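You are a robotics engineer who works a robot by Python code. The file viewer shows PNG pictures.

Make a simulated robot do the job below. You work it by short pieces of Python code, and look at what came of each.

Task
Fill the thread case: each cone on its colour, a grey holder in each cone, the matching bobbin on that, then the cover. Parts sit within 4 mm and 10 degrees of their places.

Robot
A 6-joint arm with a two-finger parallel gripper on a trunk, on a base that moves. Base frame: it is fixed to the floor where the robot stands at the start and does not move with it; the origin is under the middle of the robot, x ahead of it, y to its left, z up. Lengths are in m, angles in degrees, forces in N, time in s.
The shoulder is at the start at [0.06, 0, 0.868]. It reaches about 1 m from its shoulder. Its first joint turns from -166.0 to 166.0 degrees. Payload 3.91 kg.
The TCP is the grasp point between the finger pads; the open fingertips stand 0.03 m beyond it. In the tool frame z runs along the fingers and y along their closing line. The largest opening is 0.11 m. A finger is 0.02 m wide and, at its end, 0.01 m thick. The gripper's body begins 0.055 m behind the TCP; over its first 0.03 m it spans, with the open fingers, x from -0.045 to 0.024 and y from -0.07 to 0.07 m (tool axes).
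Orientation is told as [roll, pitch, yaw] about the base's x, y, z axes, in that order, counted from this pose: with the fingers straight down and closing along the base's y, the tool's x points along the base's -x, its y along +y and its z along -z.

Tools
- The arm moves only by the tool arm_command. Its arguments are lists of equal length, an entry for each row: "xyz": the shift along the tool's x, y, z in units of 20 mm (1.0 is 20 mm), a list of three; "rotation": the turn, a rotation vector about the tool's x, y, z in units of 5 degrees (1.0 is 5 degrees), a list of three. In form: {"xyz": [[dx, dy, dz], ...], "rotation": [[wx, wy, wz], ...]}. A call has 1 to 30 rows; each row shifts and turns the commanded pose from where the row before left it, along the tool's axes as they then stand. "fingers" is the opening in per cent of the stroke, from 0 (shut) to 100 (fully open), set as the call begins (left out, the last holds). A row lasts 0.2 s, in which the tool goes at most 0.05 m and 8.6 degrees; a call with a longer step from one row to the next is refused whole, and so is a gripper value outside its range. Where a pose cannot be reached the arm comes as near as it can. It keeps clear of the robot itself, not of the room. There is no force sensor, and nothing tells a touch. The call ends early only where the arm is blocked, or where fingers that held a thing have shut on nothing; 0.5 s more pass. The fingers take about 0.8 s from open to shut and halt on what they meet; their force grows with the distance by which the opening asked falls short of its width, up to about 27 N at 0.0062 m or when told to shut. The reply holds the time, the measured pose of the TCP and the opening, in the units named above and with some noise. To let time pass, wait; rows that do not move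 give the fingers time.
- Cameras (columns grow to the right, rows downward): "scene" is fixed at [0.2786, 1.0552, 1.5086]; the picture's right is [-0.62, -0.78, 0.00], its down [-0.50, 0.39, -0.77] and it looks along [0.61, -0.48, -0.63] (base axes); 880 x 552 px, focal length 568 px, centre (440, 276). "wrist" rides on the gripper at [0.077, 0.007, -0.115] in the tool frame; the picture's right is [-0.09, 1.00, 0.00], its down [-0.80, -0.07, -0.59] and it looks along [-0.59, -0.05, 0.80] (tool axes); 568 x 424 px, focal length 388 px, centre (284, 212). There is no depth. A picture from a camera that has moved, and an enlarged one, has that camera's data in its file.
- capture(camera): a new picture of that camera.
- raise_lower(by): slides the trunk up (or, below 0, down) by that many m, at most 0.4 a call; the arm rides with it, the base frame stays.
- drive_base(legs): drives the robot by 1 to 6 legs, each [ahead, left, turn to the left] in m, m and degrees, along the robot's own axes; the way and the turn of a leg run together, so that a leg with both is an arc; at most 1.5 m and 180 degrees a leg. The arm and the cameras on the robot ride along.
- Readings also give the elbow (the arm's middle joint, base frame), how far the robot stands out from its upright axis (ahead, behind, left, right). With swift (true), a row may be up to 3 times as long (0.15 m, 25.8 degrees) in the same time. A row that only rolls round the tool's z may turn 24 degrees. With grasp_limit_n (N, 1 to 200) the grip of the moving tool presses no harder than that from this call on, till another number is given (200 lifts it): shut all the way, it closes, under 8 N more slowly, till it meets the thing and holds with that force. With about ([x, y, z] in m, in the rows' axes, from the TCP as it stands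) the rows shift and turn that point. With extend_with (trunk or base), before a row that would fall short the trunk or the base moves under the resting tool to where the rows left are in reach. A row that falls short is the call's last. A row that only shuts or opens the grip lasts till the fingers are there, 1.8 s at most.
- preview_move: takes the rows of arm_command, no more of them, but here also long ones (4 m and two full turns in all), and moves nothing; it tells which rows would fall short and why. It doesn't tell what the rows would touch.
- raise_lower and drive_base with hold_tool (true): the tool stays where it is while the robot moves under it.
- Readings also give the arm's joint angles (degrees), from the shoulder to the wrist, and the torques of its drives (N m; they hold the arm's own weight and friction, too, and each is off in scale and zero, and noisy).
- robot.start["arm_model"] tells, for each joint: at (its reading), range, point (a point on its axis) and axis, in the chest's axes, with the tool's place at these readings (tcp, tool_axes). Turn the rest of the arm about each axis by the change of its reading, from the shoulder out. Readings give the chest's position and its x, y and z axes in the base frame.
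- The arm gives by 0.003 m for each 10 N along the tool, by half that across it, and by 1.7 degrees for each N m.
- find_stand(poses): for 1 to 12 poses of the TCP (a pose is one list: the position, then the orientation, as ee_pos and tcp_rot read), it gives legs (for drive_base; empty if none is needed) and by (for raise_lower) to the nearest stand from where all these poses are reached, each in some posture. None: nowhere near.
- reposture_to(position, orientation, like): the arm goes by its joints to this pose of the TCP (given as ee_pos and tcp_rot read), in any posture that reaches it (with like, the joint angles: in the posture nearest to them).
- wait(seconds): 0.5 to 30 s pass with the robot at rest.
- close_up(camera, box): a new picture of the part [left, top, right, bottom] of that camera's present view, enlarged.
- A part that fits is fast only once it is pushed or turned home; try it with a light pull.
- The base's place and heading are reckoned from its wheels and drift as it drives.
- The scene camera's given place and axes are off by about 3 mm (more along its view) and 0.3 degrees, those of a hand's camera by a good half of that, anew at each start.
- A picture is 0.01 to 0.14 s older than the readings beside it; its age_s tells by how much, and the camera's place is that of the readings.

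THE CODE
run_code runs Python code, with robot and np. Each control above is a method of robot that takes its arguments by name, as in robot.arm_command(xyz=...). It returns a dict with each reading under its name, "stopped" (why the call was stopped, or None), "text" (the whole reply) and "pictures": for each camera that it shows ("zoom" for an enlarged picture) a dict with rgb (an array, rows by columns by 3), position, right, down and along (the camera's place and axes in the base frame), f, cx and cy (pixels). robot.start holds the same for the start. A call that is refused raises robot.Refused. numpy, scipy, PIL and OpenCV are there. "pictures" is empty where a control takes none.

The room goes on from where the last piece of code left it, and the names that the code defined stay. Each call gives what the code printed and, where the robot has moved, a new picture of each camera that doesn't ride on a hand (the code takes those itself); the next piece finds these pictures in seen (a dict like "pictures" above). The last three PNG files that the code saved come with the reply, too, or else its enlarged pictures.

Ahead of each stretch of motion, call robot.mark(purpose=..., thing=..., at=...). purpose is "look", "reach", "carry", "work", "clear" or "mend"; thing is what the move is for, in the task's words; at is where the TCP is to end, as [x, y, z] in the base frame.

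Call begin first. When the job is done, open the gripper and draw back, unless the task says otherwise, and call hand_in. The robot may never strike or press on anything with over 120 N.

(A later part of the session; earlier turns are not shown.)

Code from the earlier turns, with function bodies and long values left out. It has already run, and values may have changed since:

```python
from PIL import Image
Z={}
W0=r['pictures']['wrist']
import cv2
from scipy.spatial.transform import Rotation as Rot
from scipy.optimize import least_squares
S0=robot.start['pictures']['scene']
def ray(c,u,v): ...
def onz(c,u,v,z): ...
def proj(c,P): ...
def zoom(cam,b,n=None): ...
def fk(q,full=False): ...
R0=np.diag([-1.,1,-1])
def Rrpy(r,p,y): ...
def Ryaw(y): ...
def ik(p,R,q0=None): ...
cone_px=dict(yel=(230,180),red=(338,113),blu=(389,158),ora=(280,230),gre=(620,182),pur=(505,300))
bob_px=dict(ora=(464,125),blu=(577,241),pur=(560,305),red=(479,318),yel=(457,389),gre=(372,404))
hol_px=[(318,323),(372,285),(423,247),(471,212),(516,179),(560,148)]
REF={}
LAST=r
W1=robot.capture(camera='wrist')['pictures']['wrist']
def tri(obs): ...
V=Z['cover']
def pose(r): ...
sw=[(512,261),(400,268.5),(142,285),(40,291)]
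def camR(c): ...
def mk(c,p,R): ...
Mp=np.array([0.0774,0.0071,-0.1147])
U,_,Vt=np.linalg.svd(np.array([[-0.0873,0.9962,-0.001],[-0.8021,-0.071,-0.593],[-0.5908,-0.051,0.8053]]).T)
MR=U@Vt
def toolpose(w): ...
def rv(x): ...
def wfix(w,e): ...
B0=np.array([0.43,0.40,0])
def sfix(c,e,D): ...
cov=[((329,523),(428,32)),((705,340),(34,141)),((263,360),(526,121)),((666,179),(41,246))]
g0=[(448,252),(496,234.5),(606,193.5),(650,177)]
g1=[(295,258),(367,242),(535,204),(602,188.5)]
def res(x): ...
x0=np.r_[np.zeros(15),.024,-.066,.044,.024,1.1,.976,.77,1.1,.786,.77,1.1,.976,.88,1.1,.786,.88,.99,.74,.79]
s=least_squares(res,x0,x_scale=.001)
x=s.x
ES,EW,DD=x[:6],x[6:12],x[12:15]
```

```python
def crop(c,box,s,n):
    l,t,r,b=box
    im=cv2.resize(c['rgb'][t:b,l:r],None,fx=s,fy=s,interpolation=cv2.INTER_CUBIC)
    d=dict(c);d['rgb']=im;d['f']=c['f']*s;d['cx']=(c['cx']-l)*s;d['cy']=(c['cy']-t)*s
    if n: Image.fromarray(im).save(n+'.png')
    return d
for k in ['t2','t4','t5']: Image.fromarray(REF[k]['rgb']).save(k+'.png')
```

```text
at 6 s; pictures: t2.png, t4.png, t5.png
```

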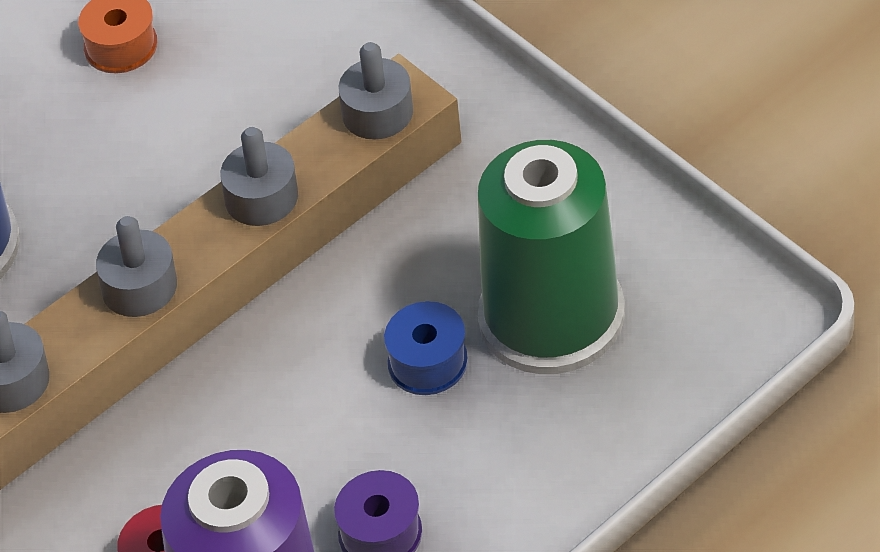

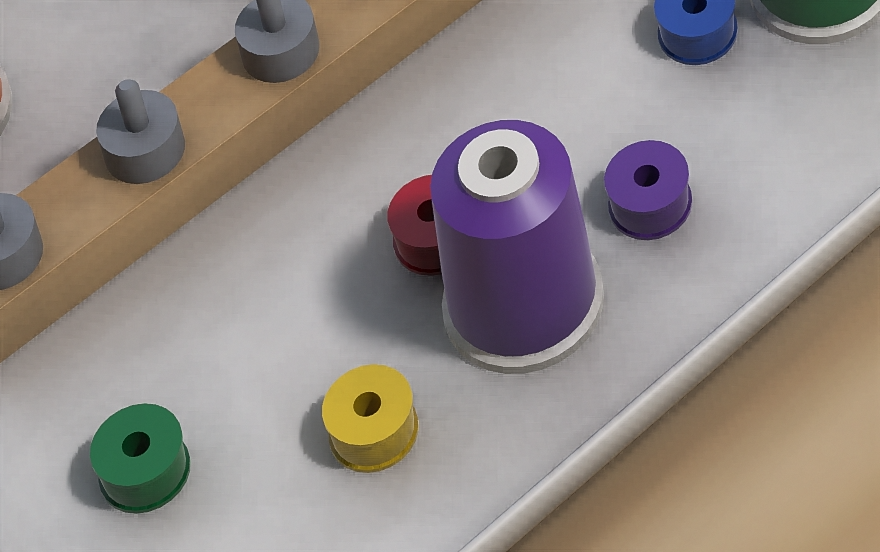

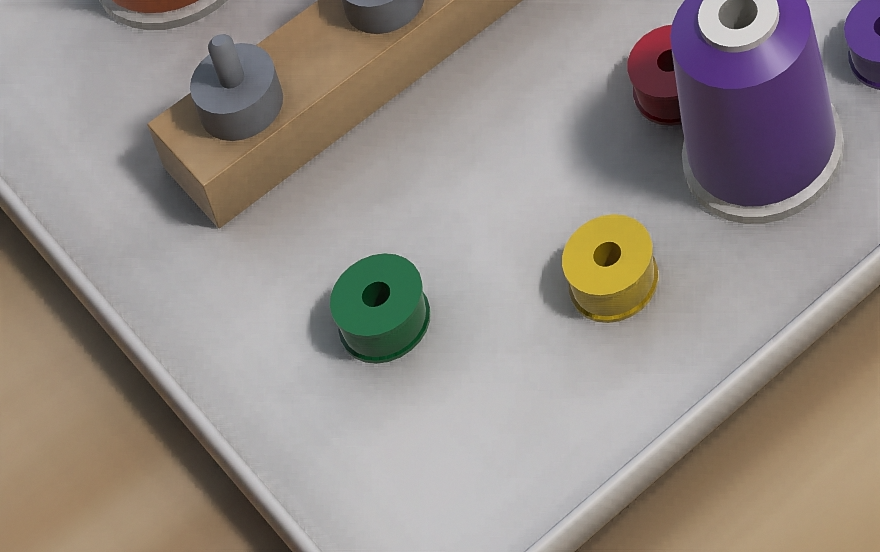

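```python
from scipy.ndimage import map_coordinates,gaussian_filter,gaussian_filter1d
def circ(c,C,r,arc=(-180,180),n=72,ax=None):
    C=np.asarray(C,float);ax=np.array([0,0,1.]) if ax is None else ax
    d=c['position']-C;d=d-ax*(d@ax);d/=np.linalg.norm(d);e=np.cross(ax,d)
    arcs=arc if isinstance(arc,list) else [arc]
    a=np.radians(np.concatenate([np.linspace(a0,a1,max(3,int(n*(a1-a0)/360)),endpoint=(a1-a0<360)) for a0,a1 in arcs]))
    u=np.outer(np.cos(a),d)+np.outer(np.sin(a),e);t=np.cross(ax,u)
    p=proj(c,C+r*u);tt=proj(c,C+r*u+1e-5*t)-p;tt/=np.linalg.norm(tt,axis=1)[:,None]
    nn=np.c_[tt[:,1],-tt[:,0]];nn*=np.sign(((p-proj(c,C))*nn).sum(1))[:,None]
    return p,nn
def snap(c,p,nn,w,thr=1.5,sign=0):
    im=c['rgb'].astype(np.float32);H,Wd=im.shape[:2]
    s=np.arange(-w-2,w+2.01,.25);tt=np.c_[-nn[:,1],nn[:,0]]
    prof=0
    for o in (-1.5,-.5,.5,1.5):
        q=p[:,None]+nn[:,None]*s[None,:,None]+o*tt[:,None]
        prof=prof+np.stack([map_coordinates(im[...,k],[q[...,1]-.5,q[...,0]-.5],order=1,mode='nearest') for k in range(3)],-1)/4
    G=gaussian_filter1d(prof,3,axis=1,order=1)*4
    g=np.linalg.norm(G,axis=-1)
    if sign: g=g*(np.sign(G.sum(-1))==sign)
    g[:,np.abs(s)>w]=0
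    j=(g*np.exp(-.5*(s/(w*1.0))**2)).argmax(1);gm=g[np.arange(len(p)),j]
    q=p+nn*s[j][:,None]
    ok=(gm>thr)&(np.abs(s[j])<w-.2)&(q[:,0]>3)&(q[:,0]<Wd-3)&(q[:,1]>3)&(q[:,1]<H-3)
    return q[ok]
def onzv(c,q,z):
    d=c['along']+np.outer((q[:,0]-c['cx'])/c['f'],c['right'])+np.outer((q[:,1]-c['cy'])/c['f'],c['down'])
    return c['position']+d*((z-c['position'][2])/d[:,2])[:,None]
def fitcirc(c,C,r,arc=(-180,180),ws=(6,3,2),fixr=False,sign=0):
    C=np.array(C,float)
    for w in ws:
        q=snap(c,*circ(c,C,r,arc),w,sign=sign);P=onzv(c,q,C[2])[:,:2]
        mm=np.linalg.norm(c['position']-C)/c['f']
        f=lambda x:(np.linalg.norm(P-x[:2],axis=1)-(r if fixr else x[2]))/mm
        s=least_squares(f,[C[0],C[1],r],loss='cauchy',f_scale=max(.5,w/5),x_scale=.001)
        C[:2]=s.x[:2];r=r if fixr else s.x[2]
    inl=np.abs(s.fun)<1
    return C,r,q[inl],(int(inl.sum()),round(float(np.std(s.fun[inl])),2))
def draw(c,items,n,s=1):
    im=cv2.resize(c['rgb'],None,fx=s,fy=s,interpolation=cv2.INTER_CUBIC).copy()
    for q in items:
        for u,v in np.atleast_2d(q): 
            if 0<=u*s<im.shape[1] and 0<=v*s<im.shape[0]: im[int(v*s),int(u*s)]=(0,255,255)
    if n: Image.fromarray(im).save(n+'.png')
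    return im
ZT=0.774;ZF=ZT+0.002
c=sfix(REF['t4'],ES,DD);it=[]
def axisfit(c,Cb,uv,r0,arc=(-180,180),h0=0.05,ws=(6,3,2)):
    C,r,q,e=fitcirc(c,onz(c,*uv,Cb[2]+h0),r0,arc,ws)
    d=C-c['position'];k=((Cb-c['position'])[:2]@d[:2])/(d[:2]@d[:2]);P=c['position']+k*d
    it.append(q);print('  h %.1f r %.2f off'%((P[2]-Cb[2])*1e3,r*k*1e3),(P-Cb)[:2]*1e3,e)
Cb,r,q,e=fitcirc(c,onz(c,523,307,ZF),.019,(-75,75),ws=(3,2,2));it.append(q);print(Cb,r,e)
axisfit(c,Cb,(498,162),.009);axisfit(c,Cb,(498,162),.0043);axisfit(c,Cb,(502,179),.0155,h0=.045)
Cb,r,q,e=fitcirc(c,onz(c,650,204,ZF),.01,(-85,85),ws=(3,2,2));it.append(q);print(Cb,r,e)
axisfit(c,Cb,(646,175),.01,h0=.012);axisfit(c,Cb,(646,175),.003,h0=.012)
Cb,r,q,e=fitcirc(c,onz(c,145,151,ZF+.018),.01,(-85,85),ws=(3,2,2));it.append(q);print(Cb,r,e)
axisfit(c,Cb,(137,122),.01,h0=.012)
draw(c,it,'d')
for h in [.014,.016,.018,.02]:
    c5=sfix(REF['t5'],ES,DD);print(h,onz(c5,217,228,ZF),onz(c5,204,187,ZF+h))
for h in [.024,.026,.028,.03]: print(h,onz(c,127,91,Cb[2]+h)-Cb)
Image.fromarray(REF['case']['rgb']).save('case.png')
```

```text
[0.7235 0.862  0.776 ] 0.019971834640739903 (24, 0.4)
  h 55.9 r 9.11 off [-0.1951 -0.48  ] (70, 0.15)
  h 55.9 r 4.44 off [-0.1926 -0.4737] (72, 0.0)
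  h 49.7 r 16.10 off [-0.1954 -0.4806] (70, 0.24)
[0.7266 0.8231 0.776 ] 0.0100470325726821 (34, 0.19)
  h 12.1 r 10.24 off [-0.0047 -0.0096] (72, 0.15)
  h 12.2 r 3.11 off [0.0062 0.0126] (72, 0.0)
[0.8051 0.917  0.794 ] 0.009587125873112326 (34, 0.1)
  h 11.2 r 9.58 off [-0.0022 -0.0092] (68, 0.14)
0.014 [0.7853 0.9736 0.776 ] [0.7874 0.9728 0.79  ]
0.016 [0.7853 0.9736 0.776 ] [0.7859 0.973  0.792 ]
0.018 [0.7853 0.9736 0.776 ] [0.7845 0.9732 0.794 ]
0.02 [0.7853 0.9736 0.776 ] [0.7831 0.9734 0.796 ]
0.024 [0.0001 0.0001 0.024 ]
0.026 [-0.0015  0.0005  0.026 ]
0.028 [-0.003   0.0008  0.028 ]
0.03 [-0.0046  0.0012  0.03  ]
at 6 s; pictures: d.png, case.png
```

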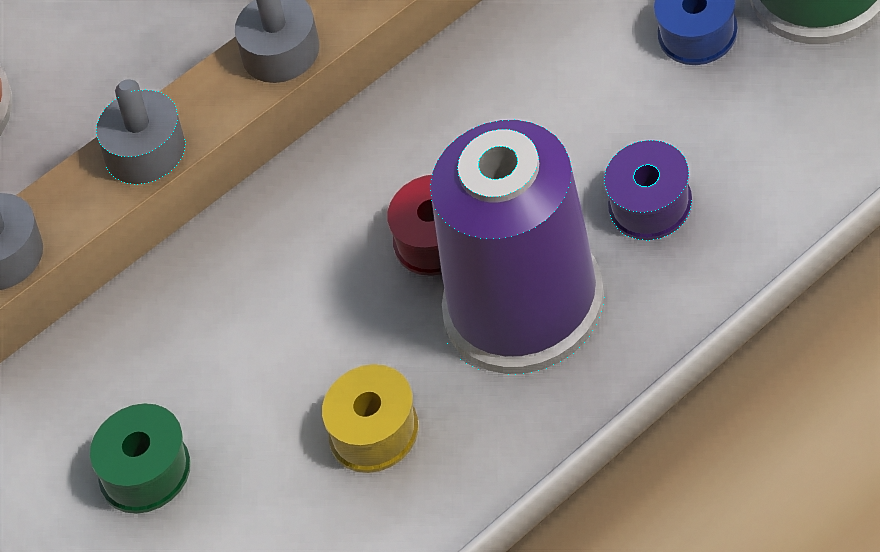

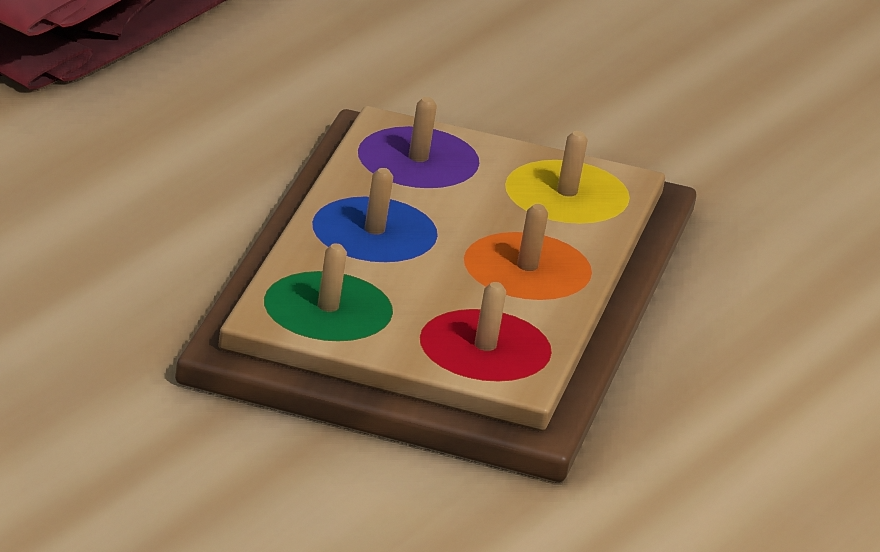

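```python
ZC=ZT+0.020
OBJ={};SOBS={}
Tf=sfix(Z['tray'],ES,DD);Cf=sfix(Z['case'],ES,DD)
for k,v in cone_px.items(): OBJ['c_'+k]=onz(Tf,*v,ZF+.056)
for k,v in bob_px.items(): OBJ['b_'+k]=onz(Tf,*v,ZF+.012)
for i,v in enumerate(hol_px): OBJ['h_%d'%i]=onz(Tf,*v,ZF+.028)
for k,v in dict(pur=(430,157),yel=(591,194),blu=(383,235),ora=(548,274),gre=(332,318),red=(502,360)).items(): OBJ['d_'+k]=onz(Cf,*v,ZC)
RAD=dict(c=.0091,b=.01024,h=.00958,d=.0235)
ims={}
for k,P in OBJ.items():
    best=min([n for n in REF if n[0]!='v'],key=lambda n:np.abs((proj(sfix(REF[n],ES,DD),P)-[440,276])/[440,276]).max())
    c=sfix(REF[best],ES,DD)
    arc=(-175,-25) if k=='b_red' else (-180,180)
    if k[0]=='c':
        C,r,q,e=fitcirc(c,P,.00444,ws=(6,3,2))
    else: C,r,q,e=fitcirc(c,P,RAD[k[0]],arc,ws=(7,4,2),fixr=k=='b_red')
    OBJ[k]=C;SOBS[k]=(REF[best],proj(c,C));ims.setdefault(best,[]).append(q)
    print(k,best,C,round(r*1e3,2),e)
c=sfix(REF['case'],ES,DD)
for h in [.024,.026,.028]: print(h,onz(c,494,293,ZC+h)-OBJ['d_red'])
print(onz(c,566,483,ZT),[onz(c,566,462,ZT+h) for h in (.009,.01,.011,.012)])
print(onz(c,546,430,ZT+.011),[onz(c,547,413,ZT+h) for h in (.018,.019,.02)])
draw(REF['case'],ims['case'],'d');draw(REF['t4'],ims['t4'],'d2')
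```

```text
c_yel t0 [0.9236 0.9597 0.832 ] 4.44 (72, 0.0)
c_red t0 [0.9357 0.8748 0.832 ] 4.42 (72, 0.0)
c_blu t1 [0.874  0.8657 0.832 ] 4.43 (72, 0.03)
c_ora t0 [0.8618 0.9507 0.832 ] 4.44 (72, 0.05)
c_gre t2 [0.7561 0.7512 0.832 ] 4.43 (72, 0.0)
c_pur t4 [0.7232 0.8616 0.832 ] 4.45 (72, 0.03)
b_ora t1 [0.9076 0.7938 0.788 ] 10.23 (70, 0.14)
b_blu t2 [0.7626 0.7855 0.788 ] 10.25 (72, 0.13)
b_pur t4 [0.7267 0.8231 0.788 ] 10.24 (72, 0.15)
b_red t4 [0.7509 0.8696 0.788 ] 10.24 (30, 0.23)
b_yel t5 [0.7146 0.907  0.788 ] 10.25 (72, 0.11)
b_gre t5 [0.7385 0.9534 0.788 ] 10.24 (71, 0.13)
h_0 t3 [0.8003 0.9569 0.804 ] 9.6 (66, 0.15)
h_1 t3 [0.806  0.9168 0.804 ] 9.59 (68, 0.2)
h_2 t0 [0.8117 0.8768 0.804 ] 9.59 (71, 0.27)
h_3 t1 [0.8174 0.8368 0.804 ] 9.58 (68, 0.26)
h_4 t1 [0.8232 0.7968 0.804 ] 9.58 (69, 0.22)
h_5 t1 [0.8289 0.7567 0.804 ] 9.59 (69, 0.23)
d_pur case [1.0178 0.0698 0.794 ] 23.9 (68, 0.25)
d_yel case [0.9636 0.0432 0.794 ] 23.98 (69, 0.21)
d_blu case [0.9916 0.1239 0.794 ] 23.89 (68, 0.29)
d_ora case [0.9375 0.0972 0.794 ] 23.94 (68, 0.22)
d_gre case [0.9655 0.178  0.794 ] 23.9 (69, 0.21)
d_red case [0.9113 0.1514 0.794 ] 23.9 (69, 0.24)
0.024 [-0.0009  0.0019  0.024 ]
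0.026 [-0.0028  0.0045  0.026 ]
0.028 [-0.0046  0.0071  0.028 ]
[0.8516 0.1715 0.774 ] [array([0.8529, 0.1723, 0.783 ]), array([0.8521, 0.1735, 0.784 ]), array([0.8513, 0.1747, 0.785 ]), array([0.8505, 0.1759, 0.786 ])]
[0.8688 0.165  0.785 ] [array([0.8698, 0.1651, 0.792 ]), array([0.869 , 0.1663, 0.793 ]), array([0.8681, 0.1675, 0.794 ])]
at 6 s; pictures: d.png, d2.png
```

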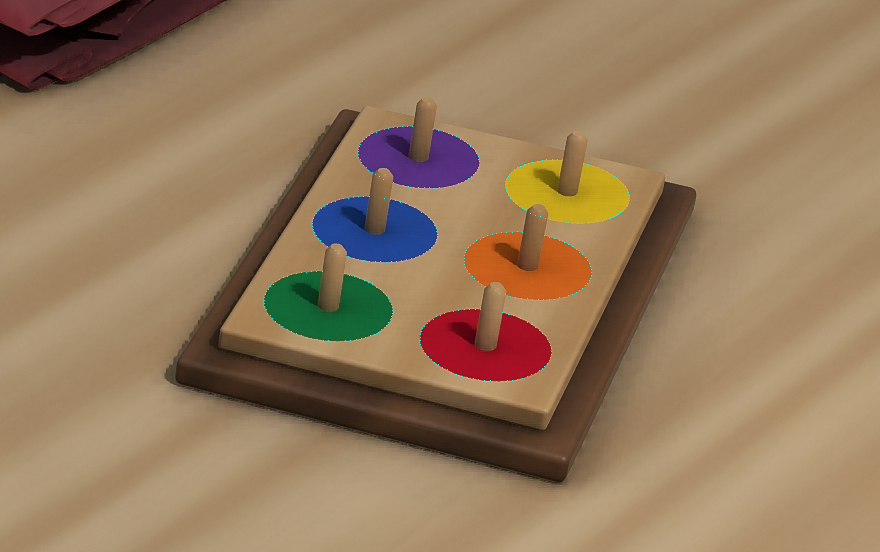

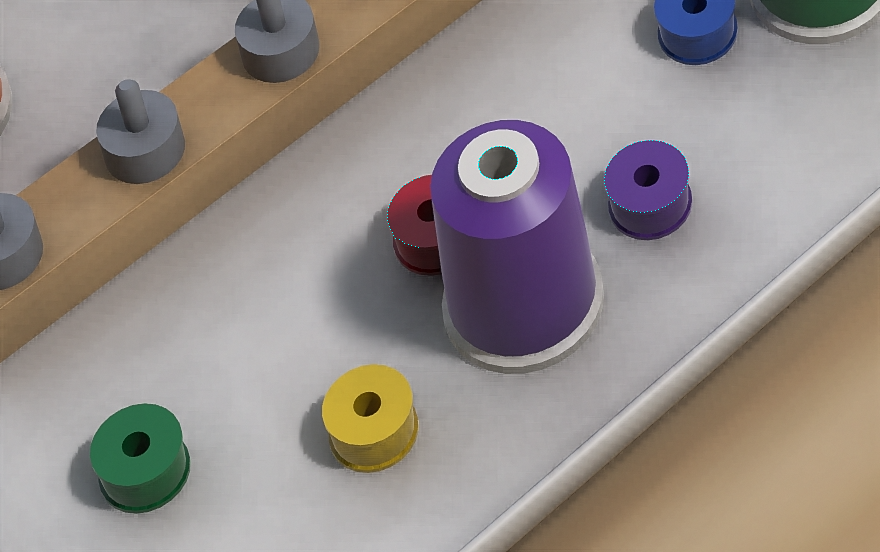

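```python
from scipy.spatial.transform import Slerp
LOG=[]
def wcap(n=None):
    w=robot.capture(camera='wrist')['pictures']['wrist']
    if n: Image.fromarray(w['rgb']).save(n+'.png')
    return w
def meanR(Rs): return Rot.from_matrix(np.array(Rs)).mean().as_matrix()
def rpy(R): return Rot.from_matrix(R@R0).as_euler('xyz',degrees=True)
CMD=list(toolpose(W1))
def path(pts,rad=0.05):
    pts=[np.array(p,float) for p in pts];out=[pts[0]]
    for i in range(1,len(pts)-1):
        a,b,c=pts[i-1],pts[i],pts[i+1];ri=rad[i-1] if isinstance(rad,list) else (rad,rad)
        la,lc=np.linalg.norm(a-b),np.linalg.norm(c-b)
        p0=b+(a-b)/la*min(ri[0],la if i==1 else la/2);p2=b+(c-b)/lc*min(ri[1],lc if i==len(pts)-2 else lc/2)
        out+=[(1-t)**2*p0+2*t*(1-t)*b+t*t*p2 for t in np.linspace(0,1,25)]
    out.append(pts[-1]);out=np.array(out)
    s=np.r_[0,np.cumsum(np.linalg.norm(np.diff(out,axis=0),axis=1))]
    return out,s
def plan(pts,R1=None,rad=0.05,vmax=0.048,a0=0.012,a1=0.012,rot=(0,1)):
    p0,Ra=CMD;R1=Ra if R1 is None else R1
    P,s=path([p0]+list(pts),rad);L=max(s[-1],1e-6)
    g=np.linspace(0,L,2001);m=(g[1:]+g[:-1])/2
    v=np.minimum(vmax,np.minimum(np.sqrt(2*a0*m),np.sqrt(2*a1*(L-m))));t=np.r_[0,np.cumsum(np.diff(g)/v)]
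    n=max(1,int(np.ceil(t[-1])));sl=Slerp([0,1],Rot.from_matrix([Ra,R1]))
    while True:
        sk=np.interp(np.linspace(0,t[-1],n+1),t,g)
        Q=np.stack([np.interp(sk,s,P[:,i]) for i in range(3)],1)
        u=np.clip((sk/L-rot[0])/(rot[1]-rot[0]),0,1);Rs=sl(u*u*(3-2*u)).as_matrix()
        xyz=[Rs[i].T@(Q[i+1]-Q[i])/.02 for i in range(n)]
        ro=[np.degrees(Rot.from_matrix(Rs[i].T@Rs[i+1]).as_rotvec())/5 for i in range(n)]
        if np.linalg.norm(ro,axis=1).max()*5<8.3: break
        n+=1
    return np.array(xyz).tolist(),np.array(ro).tolist(),Q,R1
def go(pts,R1=None,fingers=None,lim=None,check=False,**k):
    global LAST
    xyz,ro,Q,R1=plan(pts,R1,**k);assert len(xyz)<=30,len(xyz)
    if check: print(robot.preview_move(xyz=xyz,rotation=ro)['text'],len(xyz));return
    kw={}
    if fingers is not None: kw['fingers']=fingers/0.11*100
    if lim is not None: kw['grasp_limit_n']=lim
    r=robot.arm_command(xyz=xyz,rotation=ro,**kw);LAST=r;CMD[:]=[Q[-1],R1]
    return after(r)
def after(r):
    w=r['pictures'].get('wrist') or wcap();p,R=toolpose(w)
    LOG.append(dict(cmd=(CMD[0].copy(),CMD[1].copy()),ee=pose(r),cam=(p,R),r={k:v for k,v in r.items() if k not in('pictures','text')}))
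    print('t',r['time_s'],'cmd',CMD[0],'ee-cmd',((pose(r)[0]-CMD[0])*1e3).round(1),'cam-cmd',((p-CMD[0])*1e3).round(1),'rot',r['tcp_rot'],rpy(R).round(2),'open',r['opening'],'STOPPED '+str(r['stopped']) if r['stopped'] else '')
    if r['stopped']: raise RuntimeError(r['text'])
    return w
tg=OBJ['c_pur']+[0,0,0.17]
go([tg+[0,0,.05],tg],Ryaw(10),check=True)
robot.mark(purpose='reach',thing='purple cone',at=OBJ['c_pur'].tolist())
W2=go([tg+[0,0,.05],tg],Ryaw(10),fingers=0.055,rad=[(.12,.05)])
print(LAST['text'],LAST['pictures'].keys())
draw(W2,[proj(wfix(W2,EW),P) for P in OBJ.values()],'w',2)
```

```text
every row is in reach 11
t 9.1 cmd [0.7232 0.8616 1.002 ] ee-cmd [-0.6 -0.4  1.9] cam-cmd [-1.9 -1.1  0.4] rot [0.0, -0.2, 9.9] [-0.05 -0.32  9.74] open 0.0548 
time_s: 9.1
ee_pos: [0.7226, 0.8612, 1.0039]
tcp_rot: [0.0, -0.2, 9.9]
opening: 0.0548
joint angles: [-70.4, 34.3, 0.0, 79.7, -0.2, 65.8, 60.5]
joint torques: [-0.03, -15.25, 0.1, -12.27, -1.2, -0.1, -0.31]
elbow: [0.5534, 0.5895, 1.4013]
joints allow a turn about the tool's z of: [110.0, -230.0]
trunk travel left (down, up): [-0.433, 0.107]
robot x, y, heading: [0.4259, 0.402, -0.1]
stands out: [0.34, 0.28, 0.533, 0.28]
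chest position: [0.4274, 0.4022, 1.017]
chest axes: [[1.0, -0.0023, -0.0001], [0.0023, 1.0, -0.0016], [0.0001, 0.0016, 1.0]] dict_keys([])
at 9 s; pictures: scene, w.png
```

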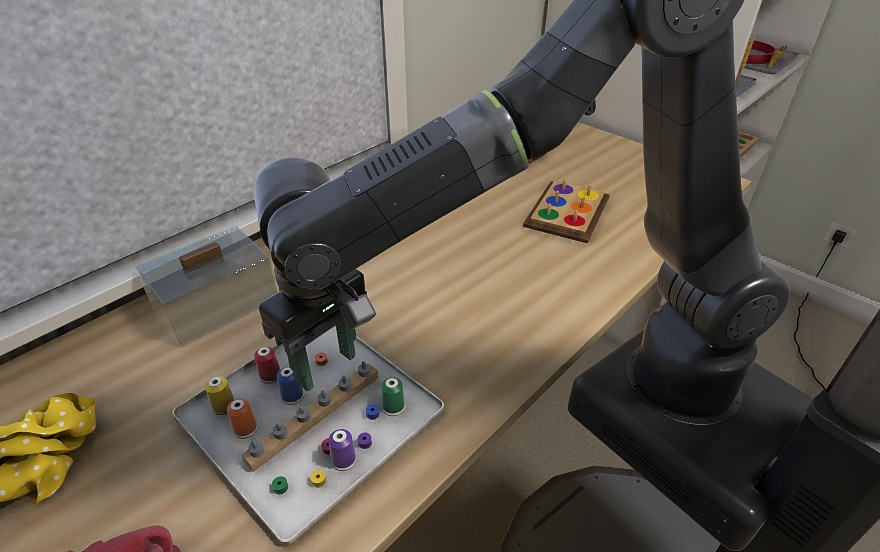

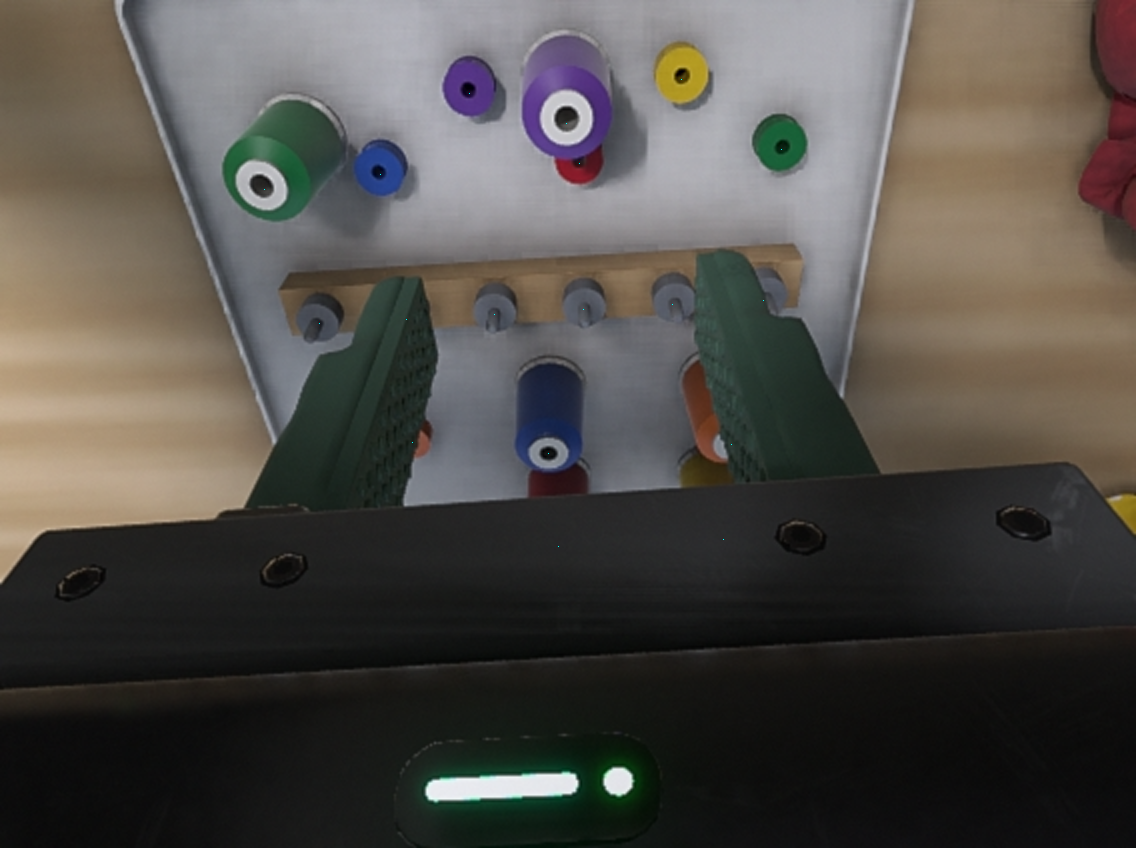

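```python
def wz(w,P,hw=48,n=None):
    u,v=proj(wfix(w,EW),P);hh=hw*424/568
    u=np.clip(u,hw,568-hw);v=np.clip(v,hh,424-hh)
    return zoom('wrist',[round(u-hw),round(v-hh),round(u+hw),round(v+hh)],n)
def sz(P,hw=73,n=None):
    u,v=proj(sfix(S0,ES,DD),P);hh=hw*552/880
    u=np.clip(u,hw,880-hw);v=np.clip(v,hh,552-hh)
    return zoom('scene',[round(u-hw),round(v-hh),round(u+hw),round(v+hh)],n)
RAD=dict(c=.00911,b=.01024,h=.00959,d=.0239)
# scene observations: centre pixel and radius per unit drop
for k in OBJ:
    c0=SOBS[k][0];c=sfix(c0,ES,DD)
    if k=='b_red': SOBS[k]=(c0,SOBS[k][1],None);continue
    C,r,q,e=fitcirc(c,OBJ[k],RAD[k[0]],ws=(2,2))
    if k[0]=='c': print(k,(C-OBJ[k])*1e3,r,e);C=OBJ[k]
    SOBS[k]=(c0,proj(c,C),r/(c['position'][2]-C[2]))
VIEWS=[]
def observe(w,names,show='o',ws=(10,5,2,2)):
    ob={};tiles=[]
    for k in names:
        P=OBJ[k];cw=wfix(w,EW);rp=RAD[k[0]]*388/((P-cw['position'])@cw['along'])
        z=wz(w,P,max(48,rp*1.9));c=wfix(z,EW)
        if k[0]=='c': P=fitcirc(c,P,.00444,ws=ws)[0];C,r,q,e=fitcirc(c,P,RAD['c'],ws=(2,2))
        else: C,r,q,e=fitcirc(c,P,RAD[k[0]],ws=ws)
        print(k,((C-OBJ[k])*1e3).round(2),round(r*1e3,3),e)
        if e[0]>=40: ob[k]=({a:b for a,b in z.items() if a!='rgb'},proj(c,C),r/(c['position'][2]-C[2]))
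        tiles.append(cv2.resize(draw(z,[q,q+[1,0],q+[0,1],q+[1,1]],None),None,fx=.5,fy=.5,interpolation=cv2.INTER_AREA))
    while len(tiles)%4: tiles.append(tiles[0]*0)
    if show: Image.fromarray(np.vstack([np.hstack(tiles[i:i+4]) for i in range(0,len(tiles),4)])).save(show+'.png')
    return ob
VIEWS.append(observe(W2,['c_pur','c_gre','c_blu','b_blu','b_pur','b_yel','b_gre','h_5','h_3','h_2','h_1']))
FZ=[zoom('wrist',[320,115,415,186],'fR2'),zoom('wrist',[160,125,255,196],'fL2')]
```

```text
c_yel [-0.0057 -0.0187  0.    ] 0.00908827531862043 (72, 0.12)
c_red [-0.0081  0.0027  0.    ] 0.009093785739375148 (70, 0.15)
c_blu [0.009  0.0021 0.    ] 0.009101843380989147 (71, 0.17)
c_ora [ 0.002  -0.0139  0.    ] 0.009096010565496644 (70, 0.15)
c_gre [-0.0024 -0.0133  0.    ] 0.009106454491139225 (71, 0.14)
c_pur [-0.0198 -0.0067  0.    ] 0.009105103532801318 (70, 0.14)
c_pur [-1.78  0.04  0.  ] 9.183 (69, 0.14)
c_gre [-1.17 -0.97  0.  ] 9.189 (71, 0.17)
c_blu [ 0.11 -0.06  0.  ] 9.193 (72, 0.16)
b_blu [-0.76 -0.83  0.  ] 10.326 (69, 0.19)
b_pur [-1.13 -0.52  0.  ] 10.322 (66, 0.19)
b_yel [-1.39 -0.09  0.  ] 10.33 (71, 0.24)
b_gre [-1.29  0.13  0.  ] 10.291 (72, 0.15)
h_5 [-0.36 -0.97  0.  ] 9.696 (67, 0.17)
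h_3 [-0.72 -0.16  0.  ] 9.7 (68, 0.21)
h_2 [-0.91  0.23  0.  ] 9.702 (67, 0.18)
h_1 [-1.05  0.58  0.  ] 9.7 (64, 0.25)
at 9 s; pictures: o.png, fR2.png, fL2.png
```

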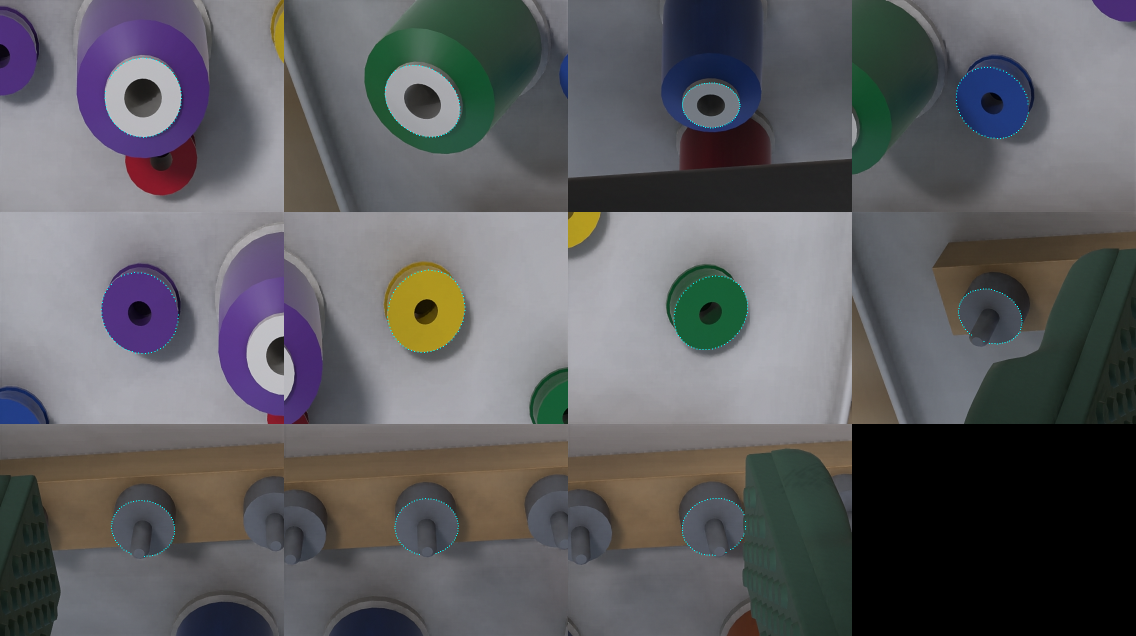

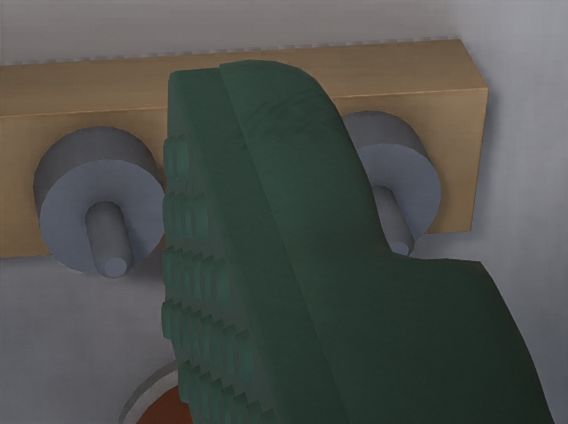

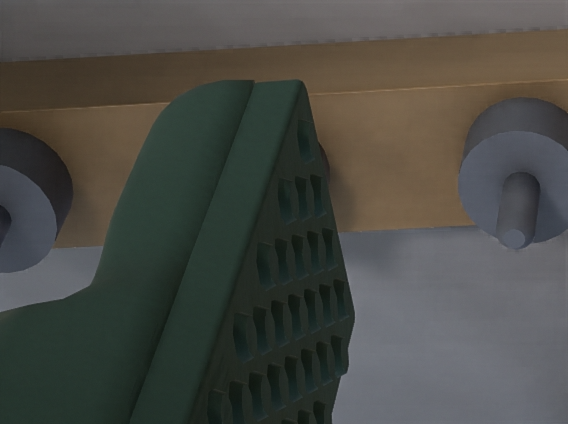

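```python
def wnoise(w,ew,n):
    p,R=toolpose(w);p=p+n[:3];R=rv(n[3:])@R;return mk(w,p+R@(Mp+ew[:3]),R@rv(ew[3:])@MR)
FING=[(Z['fR'],.055,[(131,97),(99,355)]),(Z['fL'],-.055,[(362,80),(440,318)]),(FZ[0],.0274,[(168,72)]),(FZ[1],-.0274,[(305,80),(356,317)])]
SN=np.r_[[.0006]*3,[np.radians(.08)]*3]
def unpack(x): return x[:6],x[6:12],x[12:15],x[15:19],x[19:34].reshape(-1,3),dict(zip('cbhd',x[34:38])),dict(zip('cbhd',x[38:42])),x[42:45],x[45:].reshape(-1,6)
def res2(x,dbg=False):
    es,ew,D,(sx,sz_,y1,y2),P,H,RR,fp,NV=unpack(x)
    r=[es[:3]/.0035,es[3:]/np.radians(.3),ew[:3]/.0018,ew[3:]/np.radians(.17),D/.03,(NV/SN).ravel(),(fp-[.01,.0006,.03])/[.0005,.0005,.0007]]
    sc=np.array([[sx,y,sz_] for y in (y1,y2,-y2,-y1)])
    for W,G,ss,d,n in [(W0,Z['e3'],g0,np.zeros(3),NV[0]),(W1,Z['g1'],g1,D,NV[1])]:
        p,R=toolpose(W);r.append(((proj(sfix(G,es,d),p+n[:3]+sc@(rv(n[3:])@R).T)-ss)/1.).ravel())
    r.append(((proj(wfix(W1,ew),p+sc@R.T)-sw)/1.5).ravel())
    for z,y,px in FING:
        p,R=toolpose(z);y=y+np.sign(y)*fp[1];fc=np.array([[fp[0],y,fp[2]],[-fp[0],y,fp[2]]])[:len(px)]
        r.append(((proj(wfix(z,ew),p+fc@R.T)-px)/3).ravel())
    cv_,cw=sfix(V,es,D),wnoise(Z['wc'],ew,NV[1])
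    for i,(a,b) in enumerate(cov): r+= [(proj(cv_,P[i])-a)/2,(proj(cw,P[i])-b)/1.5]
    r+=[np.array([P[0,2]-P[1,2],P[2,2]-P[3,2],*(P[0,:2]-P[2,:2]),*(P[1,:2]-P[3,:2])])/.0007,P[4]]
    r+=[np.array([(H['b']-P[0,2]-.0142)/.0015,(H['d']-P[0,2]-.019)/.0015,(H['c']-H['b']-.0438)/.001])]
    cs=sfix(S0,es,D);O={}
    for k,(c0,uv,ra) in SOBS.items():
        O[k]=onz(mk(c0,cs['position'],np.c_[cs['right'],cs['down'],cs['along']]),*uv,H[k[0]])
        if ra: r.append([(ra*(cs['position'][2]-H[k[0]])-RR[k[0]])/.00006])
    for j,ob in enumerate(VIEWS):
        cw=None
        for k,(z,uv,ra) in ob.items():
            cw=cw or wnoise(z,ew,NV[j+2]);c=mk(z,cw['position'],np.c_[cw['right'],cw['down'],cw['along']])
            d=(onz(c,*uv,H[k[0]])-O[k])[:2];dr=ra*(c['position'][2]-H[k[0]])-RR[k[0]]
            r+=[d/.00006,[dr/.00003]]
            if dbg and j>=len(VIEWS)-dbg: print(j,k,(d*1e3).round(2),round(dr*1e3,3))
    return O if dbg else np.concatenate(r)
XB=np.r_[x,.832,.788,.804,.794,[RAD[k] for k in 'cbhd'],.01,.0006,.03]
def BA(dbg=1):
    global XB,ES,EW,DD,HZ,ZT
    XB=np.r_[XB,np.zeros(45+6*(len(VIEWS)+2)-len(XB))]
    s=least_squares(res2,XB,x_scale=.001,max_nfev=12);XB=s.x
    ES,EW,DD,_,P,HZ,RR,fp,NV=unpack(XB);RAD.update(RR);ZT=P[0,2]
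    O=res2(XB,dbg);sd=np.sqrt(np.diag(np.linalg.inv(s.jac.T@s.jac)))
    print('cost',s.cost,len(s.fun),'\nES',ES,'\nEW',EW*1e3,sd[6:12]*1e3,'\nDD',DD,'ZT',ZT,'H',XB[34:38],sd[34:38],'R',XB[38:42]*1e3,'fp',fp);print((NV*1e3).round(2))
    return O
OBJ.update(BA())
```

```text
0 c_pur [-0.04 -0.01] 0.01
0 c_gre [-0.01  0.03] 0.016
0 c_blu [ 0.01 -0.05] 0.02
0 b_blu [0.02 0.01] 0.021
0 b_pur [0.02 0.03] 0.017
0 b_yel [-0. -0.] 0.024
0 b_gre [-0.01 -0.01] -0.013
0 h_5 [0.03 0.01] 0.013
0 h_3 [-0.   -0.01] 0.017
0 h_2 [-0.02 -0.  ] 0.018
0 h_1 [-0.   -0.01] 0.017
cost 13.668343869742177 158 
ES [-0.0003  0.0012 -0.0049 -0.0017  0.0007  0.001 ] 
EW [ 0.0802  0.2325 -2.3398 -2.6823 -0.2134 -2.2002] [0.4566 0.2195 0.8716 1.1116 1.8375 1.4265] 
DD [-0.0091 -0.0137 -0.0018] ZT 0.7780595934513714 H [0.8374 0.7928 0.8102 0.7971] [0.0016 0.0017 0.0017 0.0024] R [ 9.0433 10.1985  9.5353 23.78  ] fp [0.0098 0.0007 0.0302]
[[ 0.   -0.04  0.08  0.07  0.   -0.05]
 [-0.15 -0.28  0.16  0.83 -0.24  0.2 ]
 [ 0.15  0.28 -0.1   0.39  0.23  0.24]]
at 9 s; pictures: none, as the robot has not moved
```

```python
def meas():
    L=LOG[-1];return (L['ee'][0]+L['cam'][0])/2,meanR([L['ee'][1],L['cam'][1]])
CMD[:]=list(meas())
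W3=go([OBJ['c_pur']+[0,0,0.05]],Ryaw(10))
VIEWS.append(observe(W3,['c_pur','b_pur','b_yel','b_gre','b_blu'],ws=(14,6,2,2)))
draw(W3,[proj(wfix(W3,EW),P) for P in OBJ.values()],'w',2)
OBJ.update(BA())
```

```text
t 10.8 cmd [0.7196 0.8619 0.8874] ee-cmd [-2.2  1.3  0.5] cam-cmd [-0.8  0.8  0.3] rot [0.1, 0.3, 10.4] [ 0.1   0.12 10.36] open 0.0548 
c_pur [ 0.81 -0.56  0.  ] 9.114 (72, 0.21)
b_pur [ 0.88 -0.78  0.  ] 10.281 (68, 0.24)
b_yel [ 0.6 -0.3  0. ] 10.291 (70, 0.22)
b_gre [0.66 0.08 0.  ] 10.271 (72, 0.18)
b_blu [ 1.19 -0.96  0.  ] 10.286 (72, 0.21)
1 c_pur [-0.03 -0.02] 0.001
1 b_pur [0.02 0.01] 0.011
1 b_yel [-0.   -0.01] 0.021
1 b_gre [0.   0.01] 0.001
1 b_blu [0.01 0.01] 0.016
cost 16.43332572180374 179 
ES [ 0.0001  0.0001 -0.0056 -0.0018  0.0006  0.001 ] 
EW [ 0.0203  0.2307 -2.4021 -2.6601  0.2392 -2.2461] [0.4377 0.2068 0.8689 1.0108 1.6469 1.3942] 
DD [-0.0077 -0.0137 -0.0007] ZT 0.7792847199242615 H [0.8388 0.7943 0.8117 0.7983] [0.0012 0.0013 0.0013 0.0022] R [ 9.0163 10.1773  9.5068 23.7168] fp [0.0098 0.0007 0.0301]
[[-0.01 -0.01  0.02  0.04 -0.01 -0.06]
 [-0.21 -0.32  0.15  0.95 -0.26  0.37]
 [ 0.27  0.04  0.46  0.18 -0.13  1.2 ]
 [-0.05  0.29 -0.46 -0.08  0.43 -1.05]]
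at 11 s; pictures: scene, o.png, w.png
```

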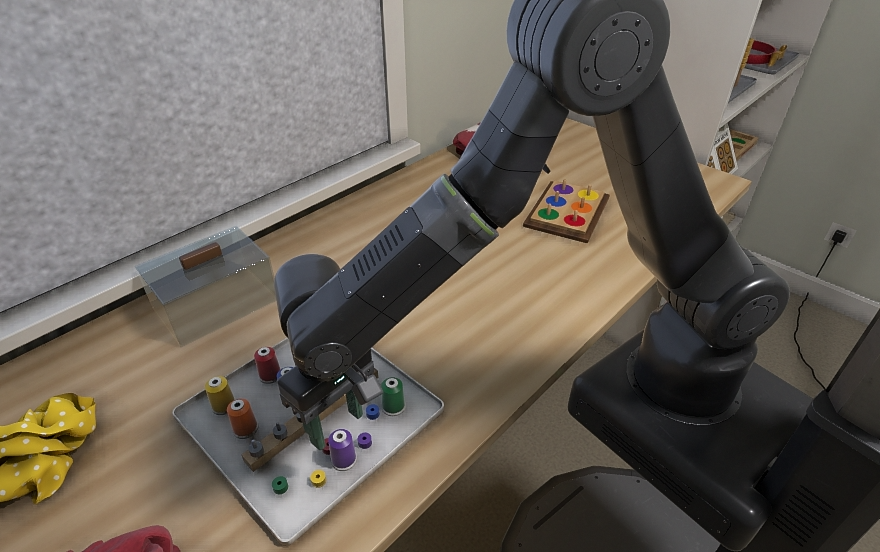

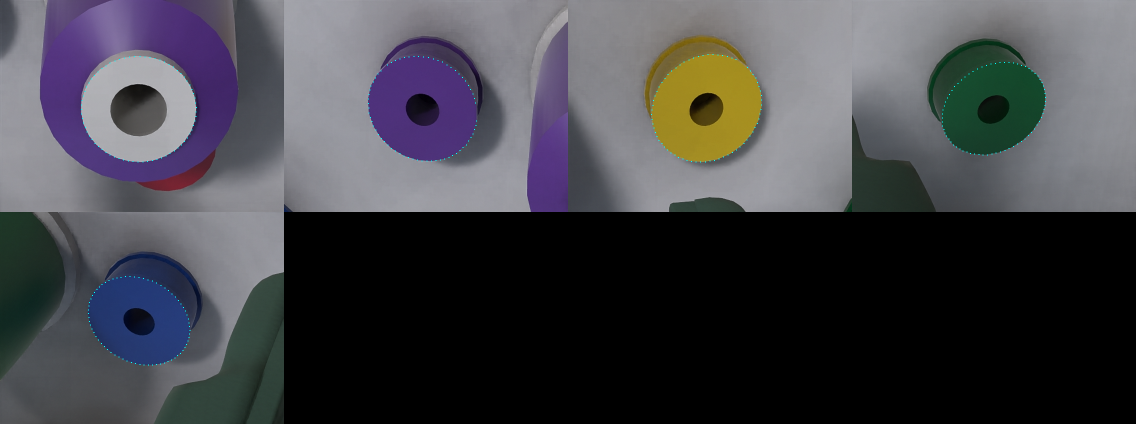

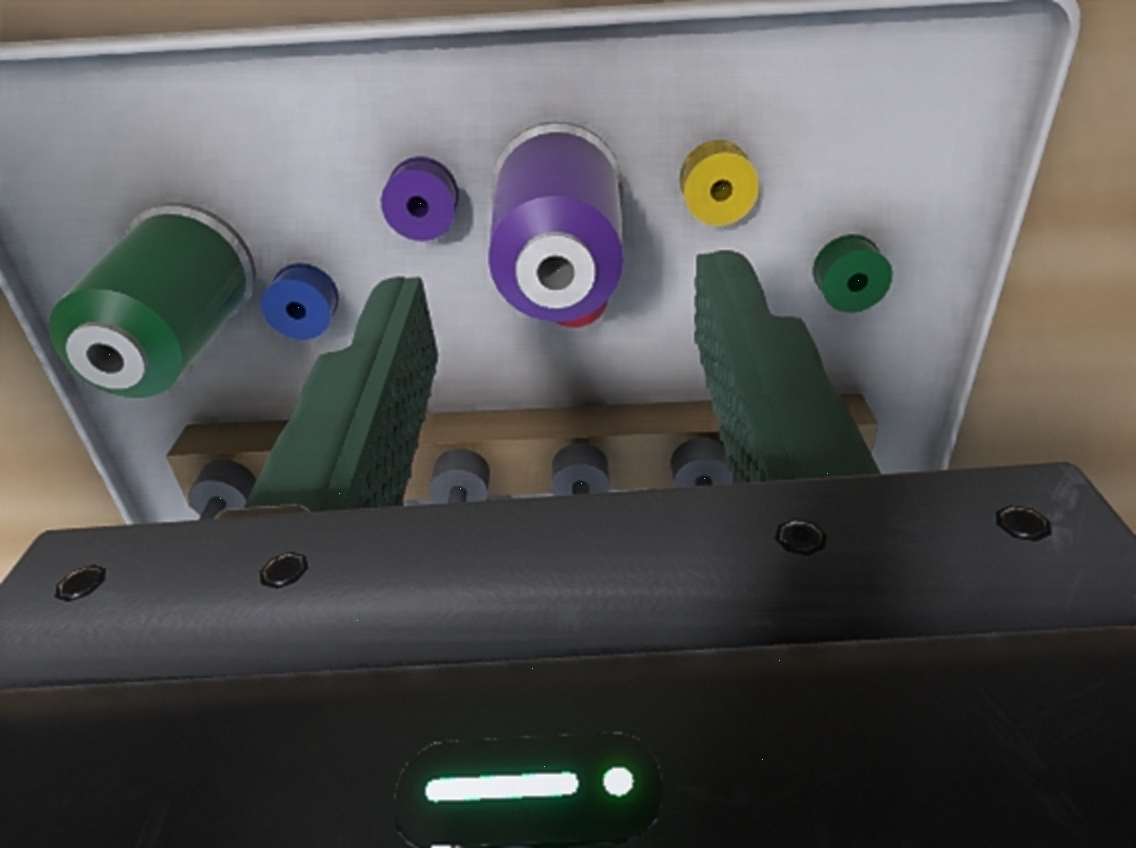

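```python
RAD.update(c=.009,h=.0095,b=.01016,d=.0237)
def locate(w,P,r,arc=(-180,180),ws=(14,6,2,2),pre=None,n=None,hw=None):
    cw=wfix(w,EW);rp=r*388/((P-cw['position'])@cw['along'])
    z=wz(w,P,hw or max(48,rp*1.9));c=wfix(z,EW)
    if pre: P,r1,_,_=fitcirc(c,P,pre,ws=ws);P=c['position']+(P-c['position'])*pre/r1;ws=(4,2,2)
    C,rr,q,e=fitcirc(c,P,r,arc,ws=ws)
    C=c['position']+(C-c['position'])*r/rr
    if n: draw(z,[q,q+[1,0],q+[0,1],q+[1,1]],n)
    return C,e
def grip(op,lim=None,rows=1):
    global LAST
    kw={} if lim is None else dict(grasp_limit_n=lim)
    LAST=robot.arm_command(xyz=[[0,0,0]]*rows,rotation=[[0,0,0]]*rows,fingers=op/0.11*100,**kw)
    return after(LAST)
def intool(w,P):
    p,R=toolpose(w);return (R.T@(P-p)*1e3).round(2)
C,e=locate(W3,OBJ['c_pur'],RAD['c'],pre=.0044);print(C,e,intool(W3,C))
d=C-toolpose(W3)[0]
w=go([CMD[0]+d],a1=.008)
C,e=locate(w,OBJ['c_pur'],RAD['c'],pre=.0044);print(C,e,intool(w,C))
WA=w;ZA=zoom('wrist',[164,65,404,244],'za')
assert np.abs(intool(w,C)).max()<3
w=grip(0,10)
C,e=locate(w,OBJ['c_pur'],RAD['c'],pre=.0044);print(C,e,intool(w,C))
WB=w;ZB=zoom('wrist',[164,65,404,244],'zb')
```

```text
[0.7194 0.8613 0.8395] (72, 0.21) [-0.41 -1.55 48.19]
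t 12.1 cmd [0.7202 0.8605 0.8392] ee-cmd [-1.5 -0.1  0.8] cam-cmd [ 0.1  0.  -1. ] rot [0.1, 0.3, 10.4] [ 0.08  0.18 10.24] open 0.0548 
[0.72   0.8615 0.838 ] (72, 0.27) [0.12 0.93 0.22]
t 14.3 cmd [0.7202 0.8605 0.8392] ee-cmd [-1.2  1.2 -0.1] cam-cmd [-0.2  0.2  1. ] rot [0.1, 0.0, 10.3] [ 0.   -0.12 10.26] open 0.033 
[0.7197 0.8607 0.8395] (72, 0.25) [0.3  0.02 0.62]
at 14 s; pictures: scene, za.png, zb.png
```

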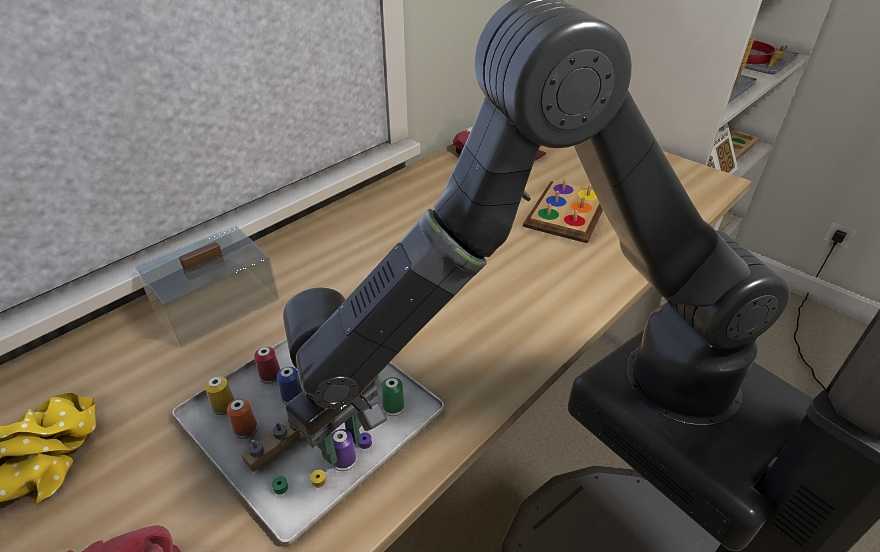

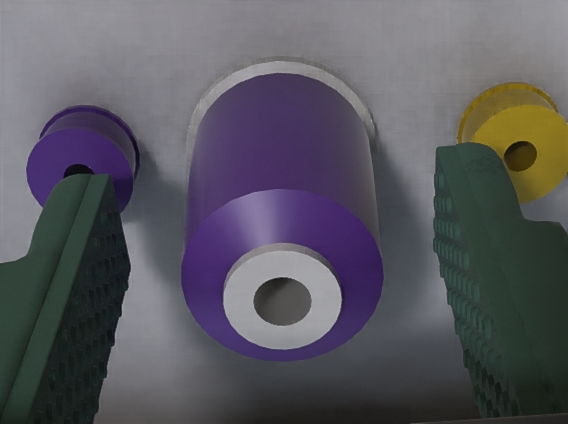

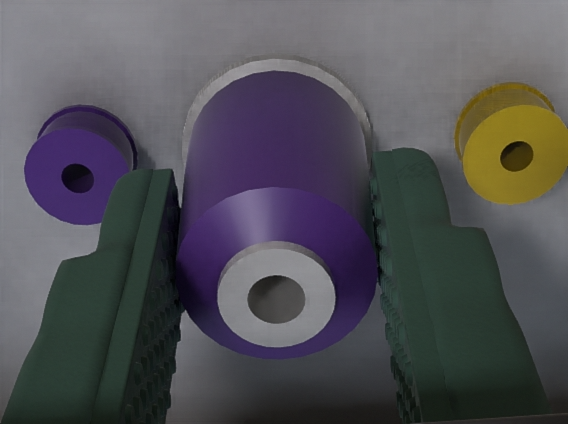

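```python
def fit_rh(c,top,r,h,arc,ws=(8,4,2)):
    for w_ in ws:
        q=snap(c,*circ(c,top-[0,0,h],r,arc,n=120),w_)
        s=least_squares(lambda x:(np.linalg.norm(onzv(c,q,top[2]-x[1])[:,:2]-top[:2],axis=1)-x[0])/.0002,[r,h],loss='cauchy',x_scale=.001);r,h=s.x
    return r,h,np.std(s.fun),len(q)
top,_=None,None
c=wfix(ZA,EW);C,rr,q,e=fitcirc(c,[0.72,0.8615,0.838],.009,ws=(3,2));top=c['position']+(C-c['position'])*.009/rr;print(top)
print('thread bottom',fit_rh(c,top,.0178,.053,(-60,60),(5,3,2)))
print('shoulder',fit_rh(c,top,.016,.006,(-180,180)))
print('flange',fit_rh(c,top,.020,.0555,(-60,60),(3,2,2)))
PEG=0.027;HC=0.0555
dst=OBJ['d_pur']+[0,0,HC]
pts=[CMD[0]+[0,0,.11],dst+[-.03,.04,.09]]
go(pts,Ryaw(0),check=True,rad=[(.05,.08)])
robot.mark(purpose='carry',thing='purple cone',at=dst.tolist())
W4=go(pts,Ryaw(0),rad=[(.05,.08)],rot=(.1,.9))
draw(W4,[proj(wfix(W4,EW),P) for k,P in OBJ.items() if k[0]=='d'],'w',2)
print(LAST['text'])
```

```text
[0.7198 0.8615 0.8383]
thread bottom (np.float64(0.01741230444097537), np.float64(0.051016211720634655), np.float64(0.15249865760177927), 40)
shoulder (np.float64(0.015924532857683995), np.float64(0.006063810206585657), np.float64(0.1573085971569237), 120)
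flange (np.float64(0.01983309767774772), np.float64(0.05574521643718317), np.float64(0.8884912305145573), 34)
every row is in reach 23
t 19.9 cmd [0.9897 0.1112 0.9438] ee-cmd [ 1.3  1.6 -0.4] cam-cmd [ 1.6 -0.3 -0. ] rot [0.4, 0.4, 0.1] [0.28 0.22 0.04] open 0.033 
time_s: 19.9
ee_pos: [0.991, 0.1128, 0.9434]
tcp_rot: [0.4, 0.4, 0.1]
opening: 0.033
joint angles: [23.2, 46.0, 0.0, 70.0, 0.2, 64.3, -23.6]
joint torques: [-0.24, -17.88, 0.05, -11.79, -1.32, -0.15, -0.25]
elbow: [0.7398, 0.2914, 1.3517]
joints allow a turn about the tool's z of: [190.0, -150.0]
trunk travel left (down, up): [-0.433, 0.107]
robot x, y, heading: [0.4259, 0.402, -0.1]
stands out: [0.644, 0.28, 0.28, 0.344]
chest position: [0.429, 0.4015, 1.0177]
chest axes: [[1.0, -0.0023, -0.0013], [0.0023, 1.0, 0.0008], [0.0013, -0.0008, 1.0]]
at 20 s; pictures: scene, w.png
```

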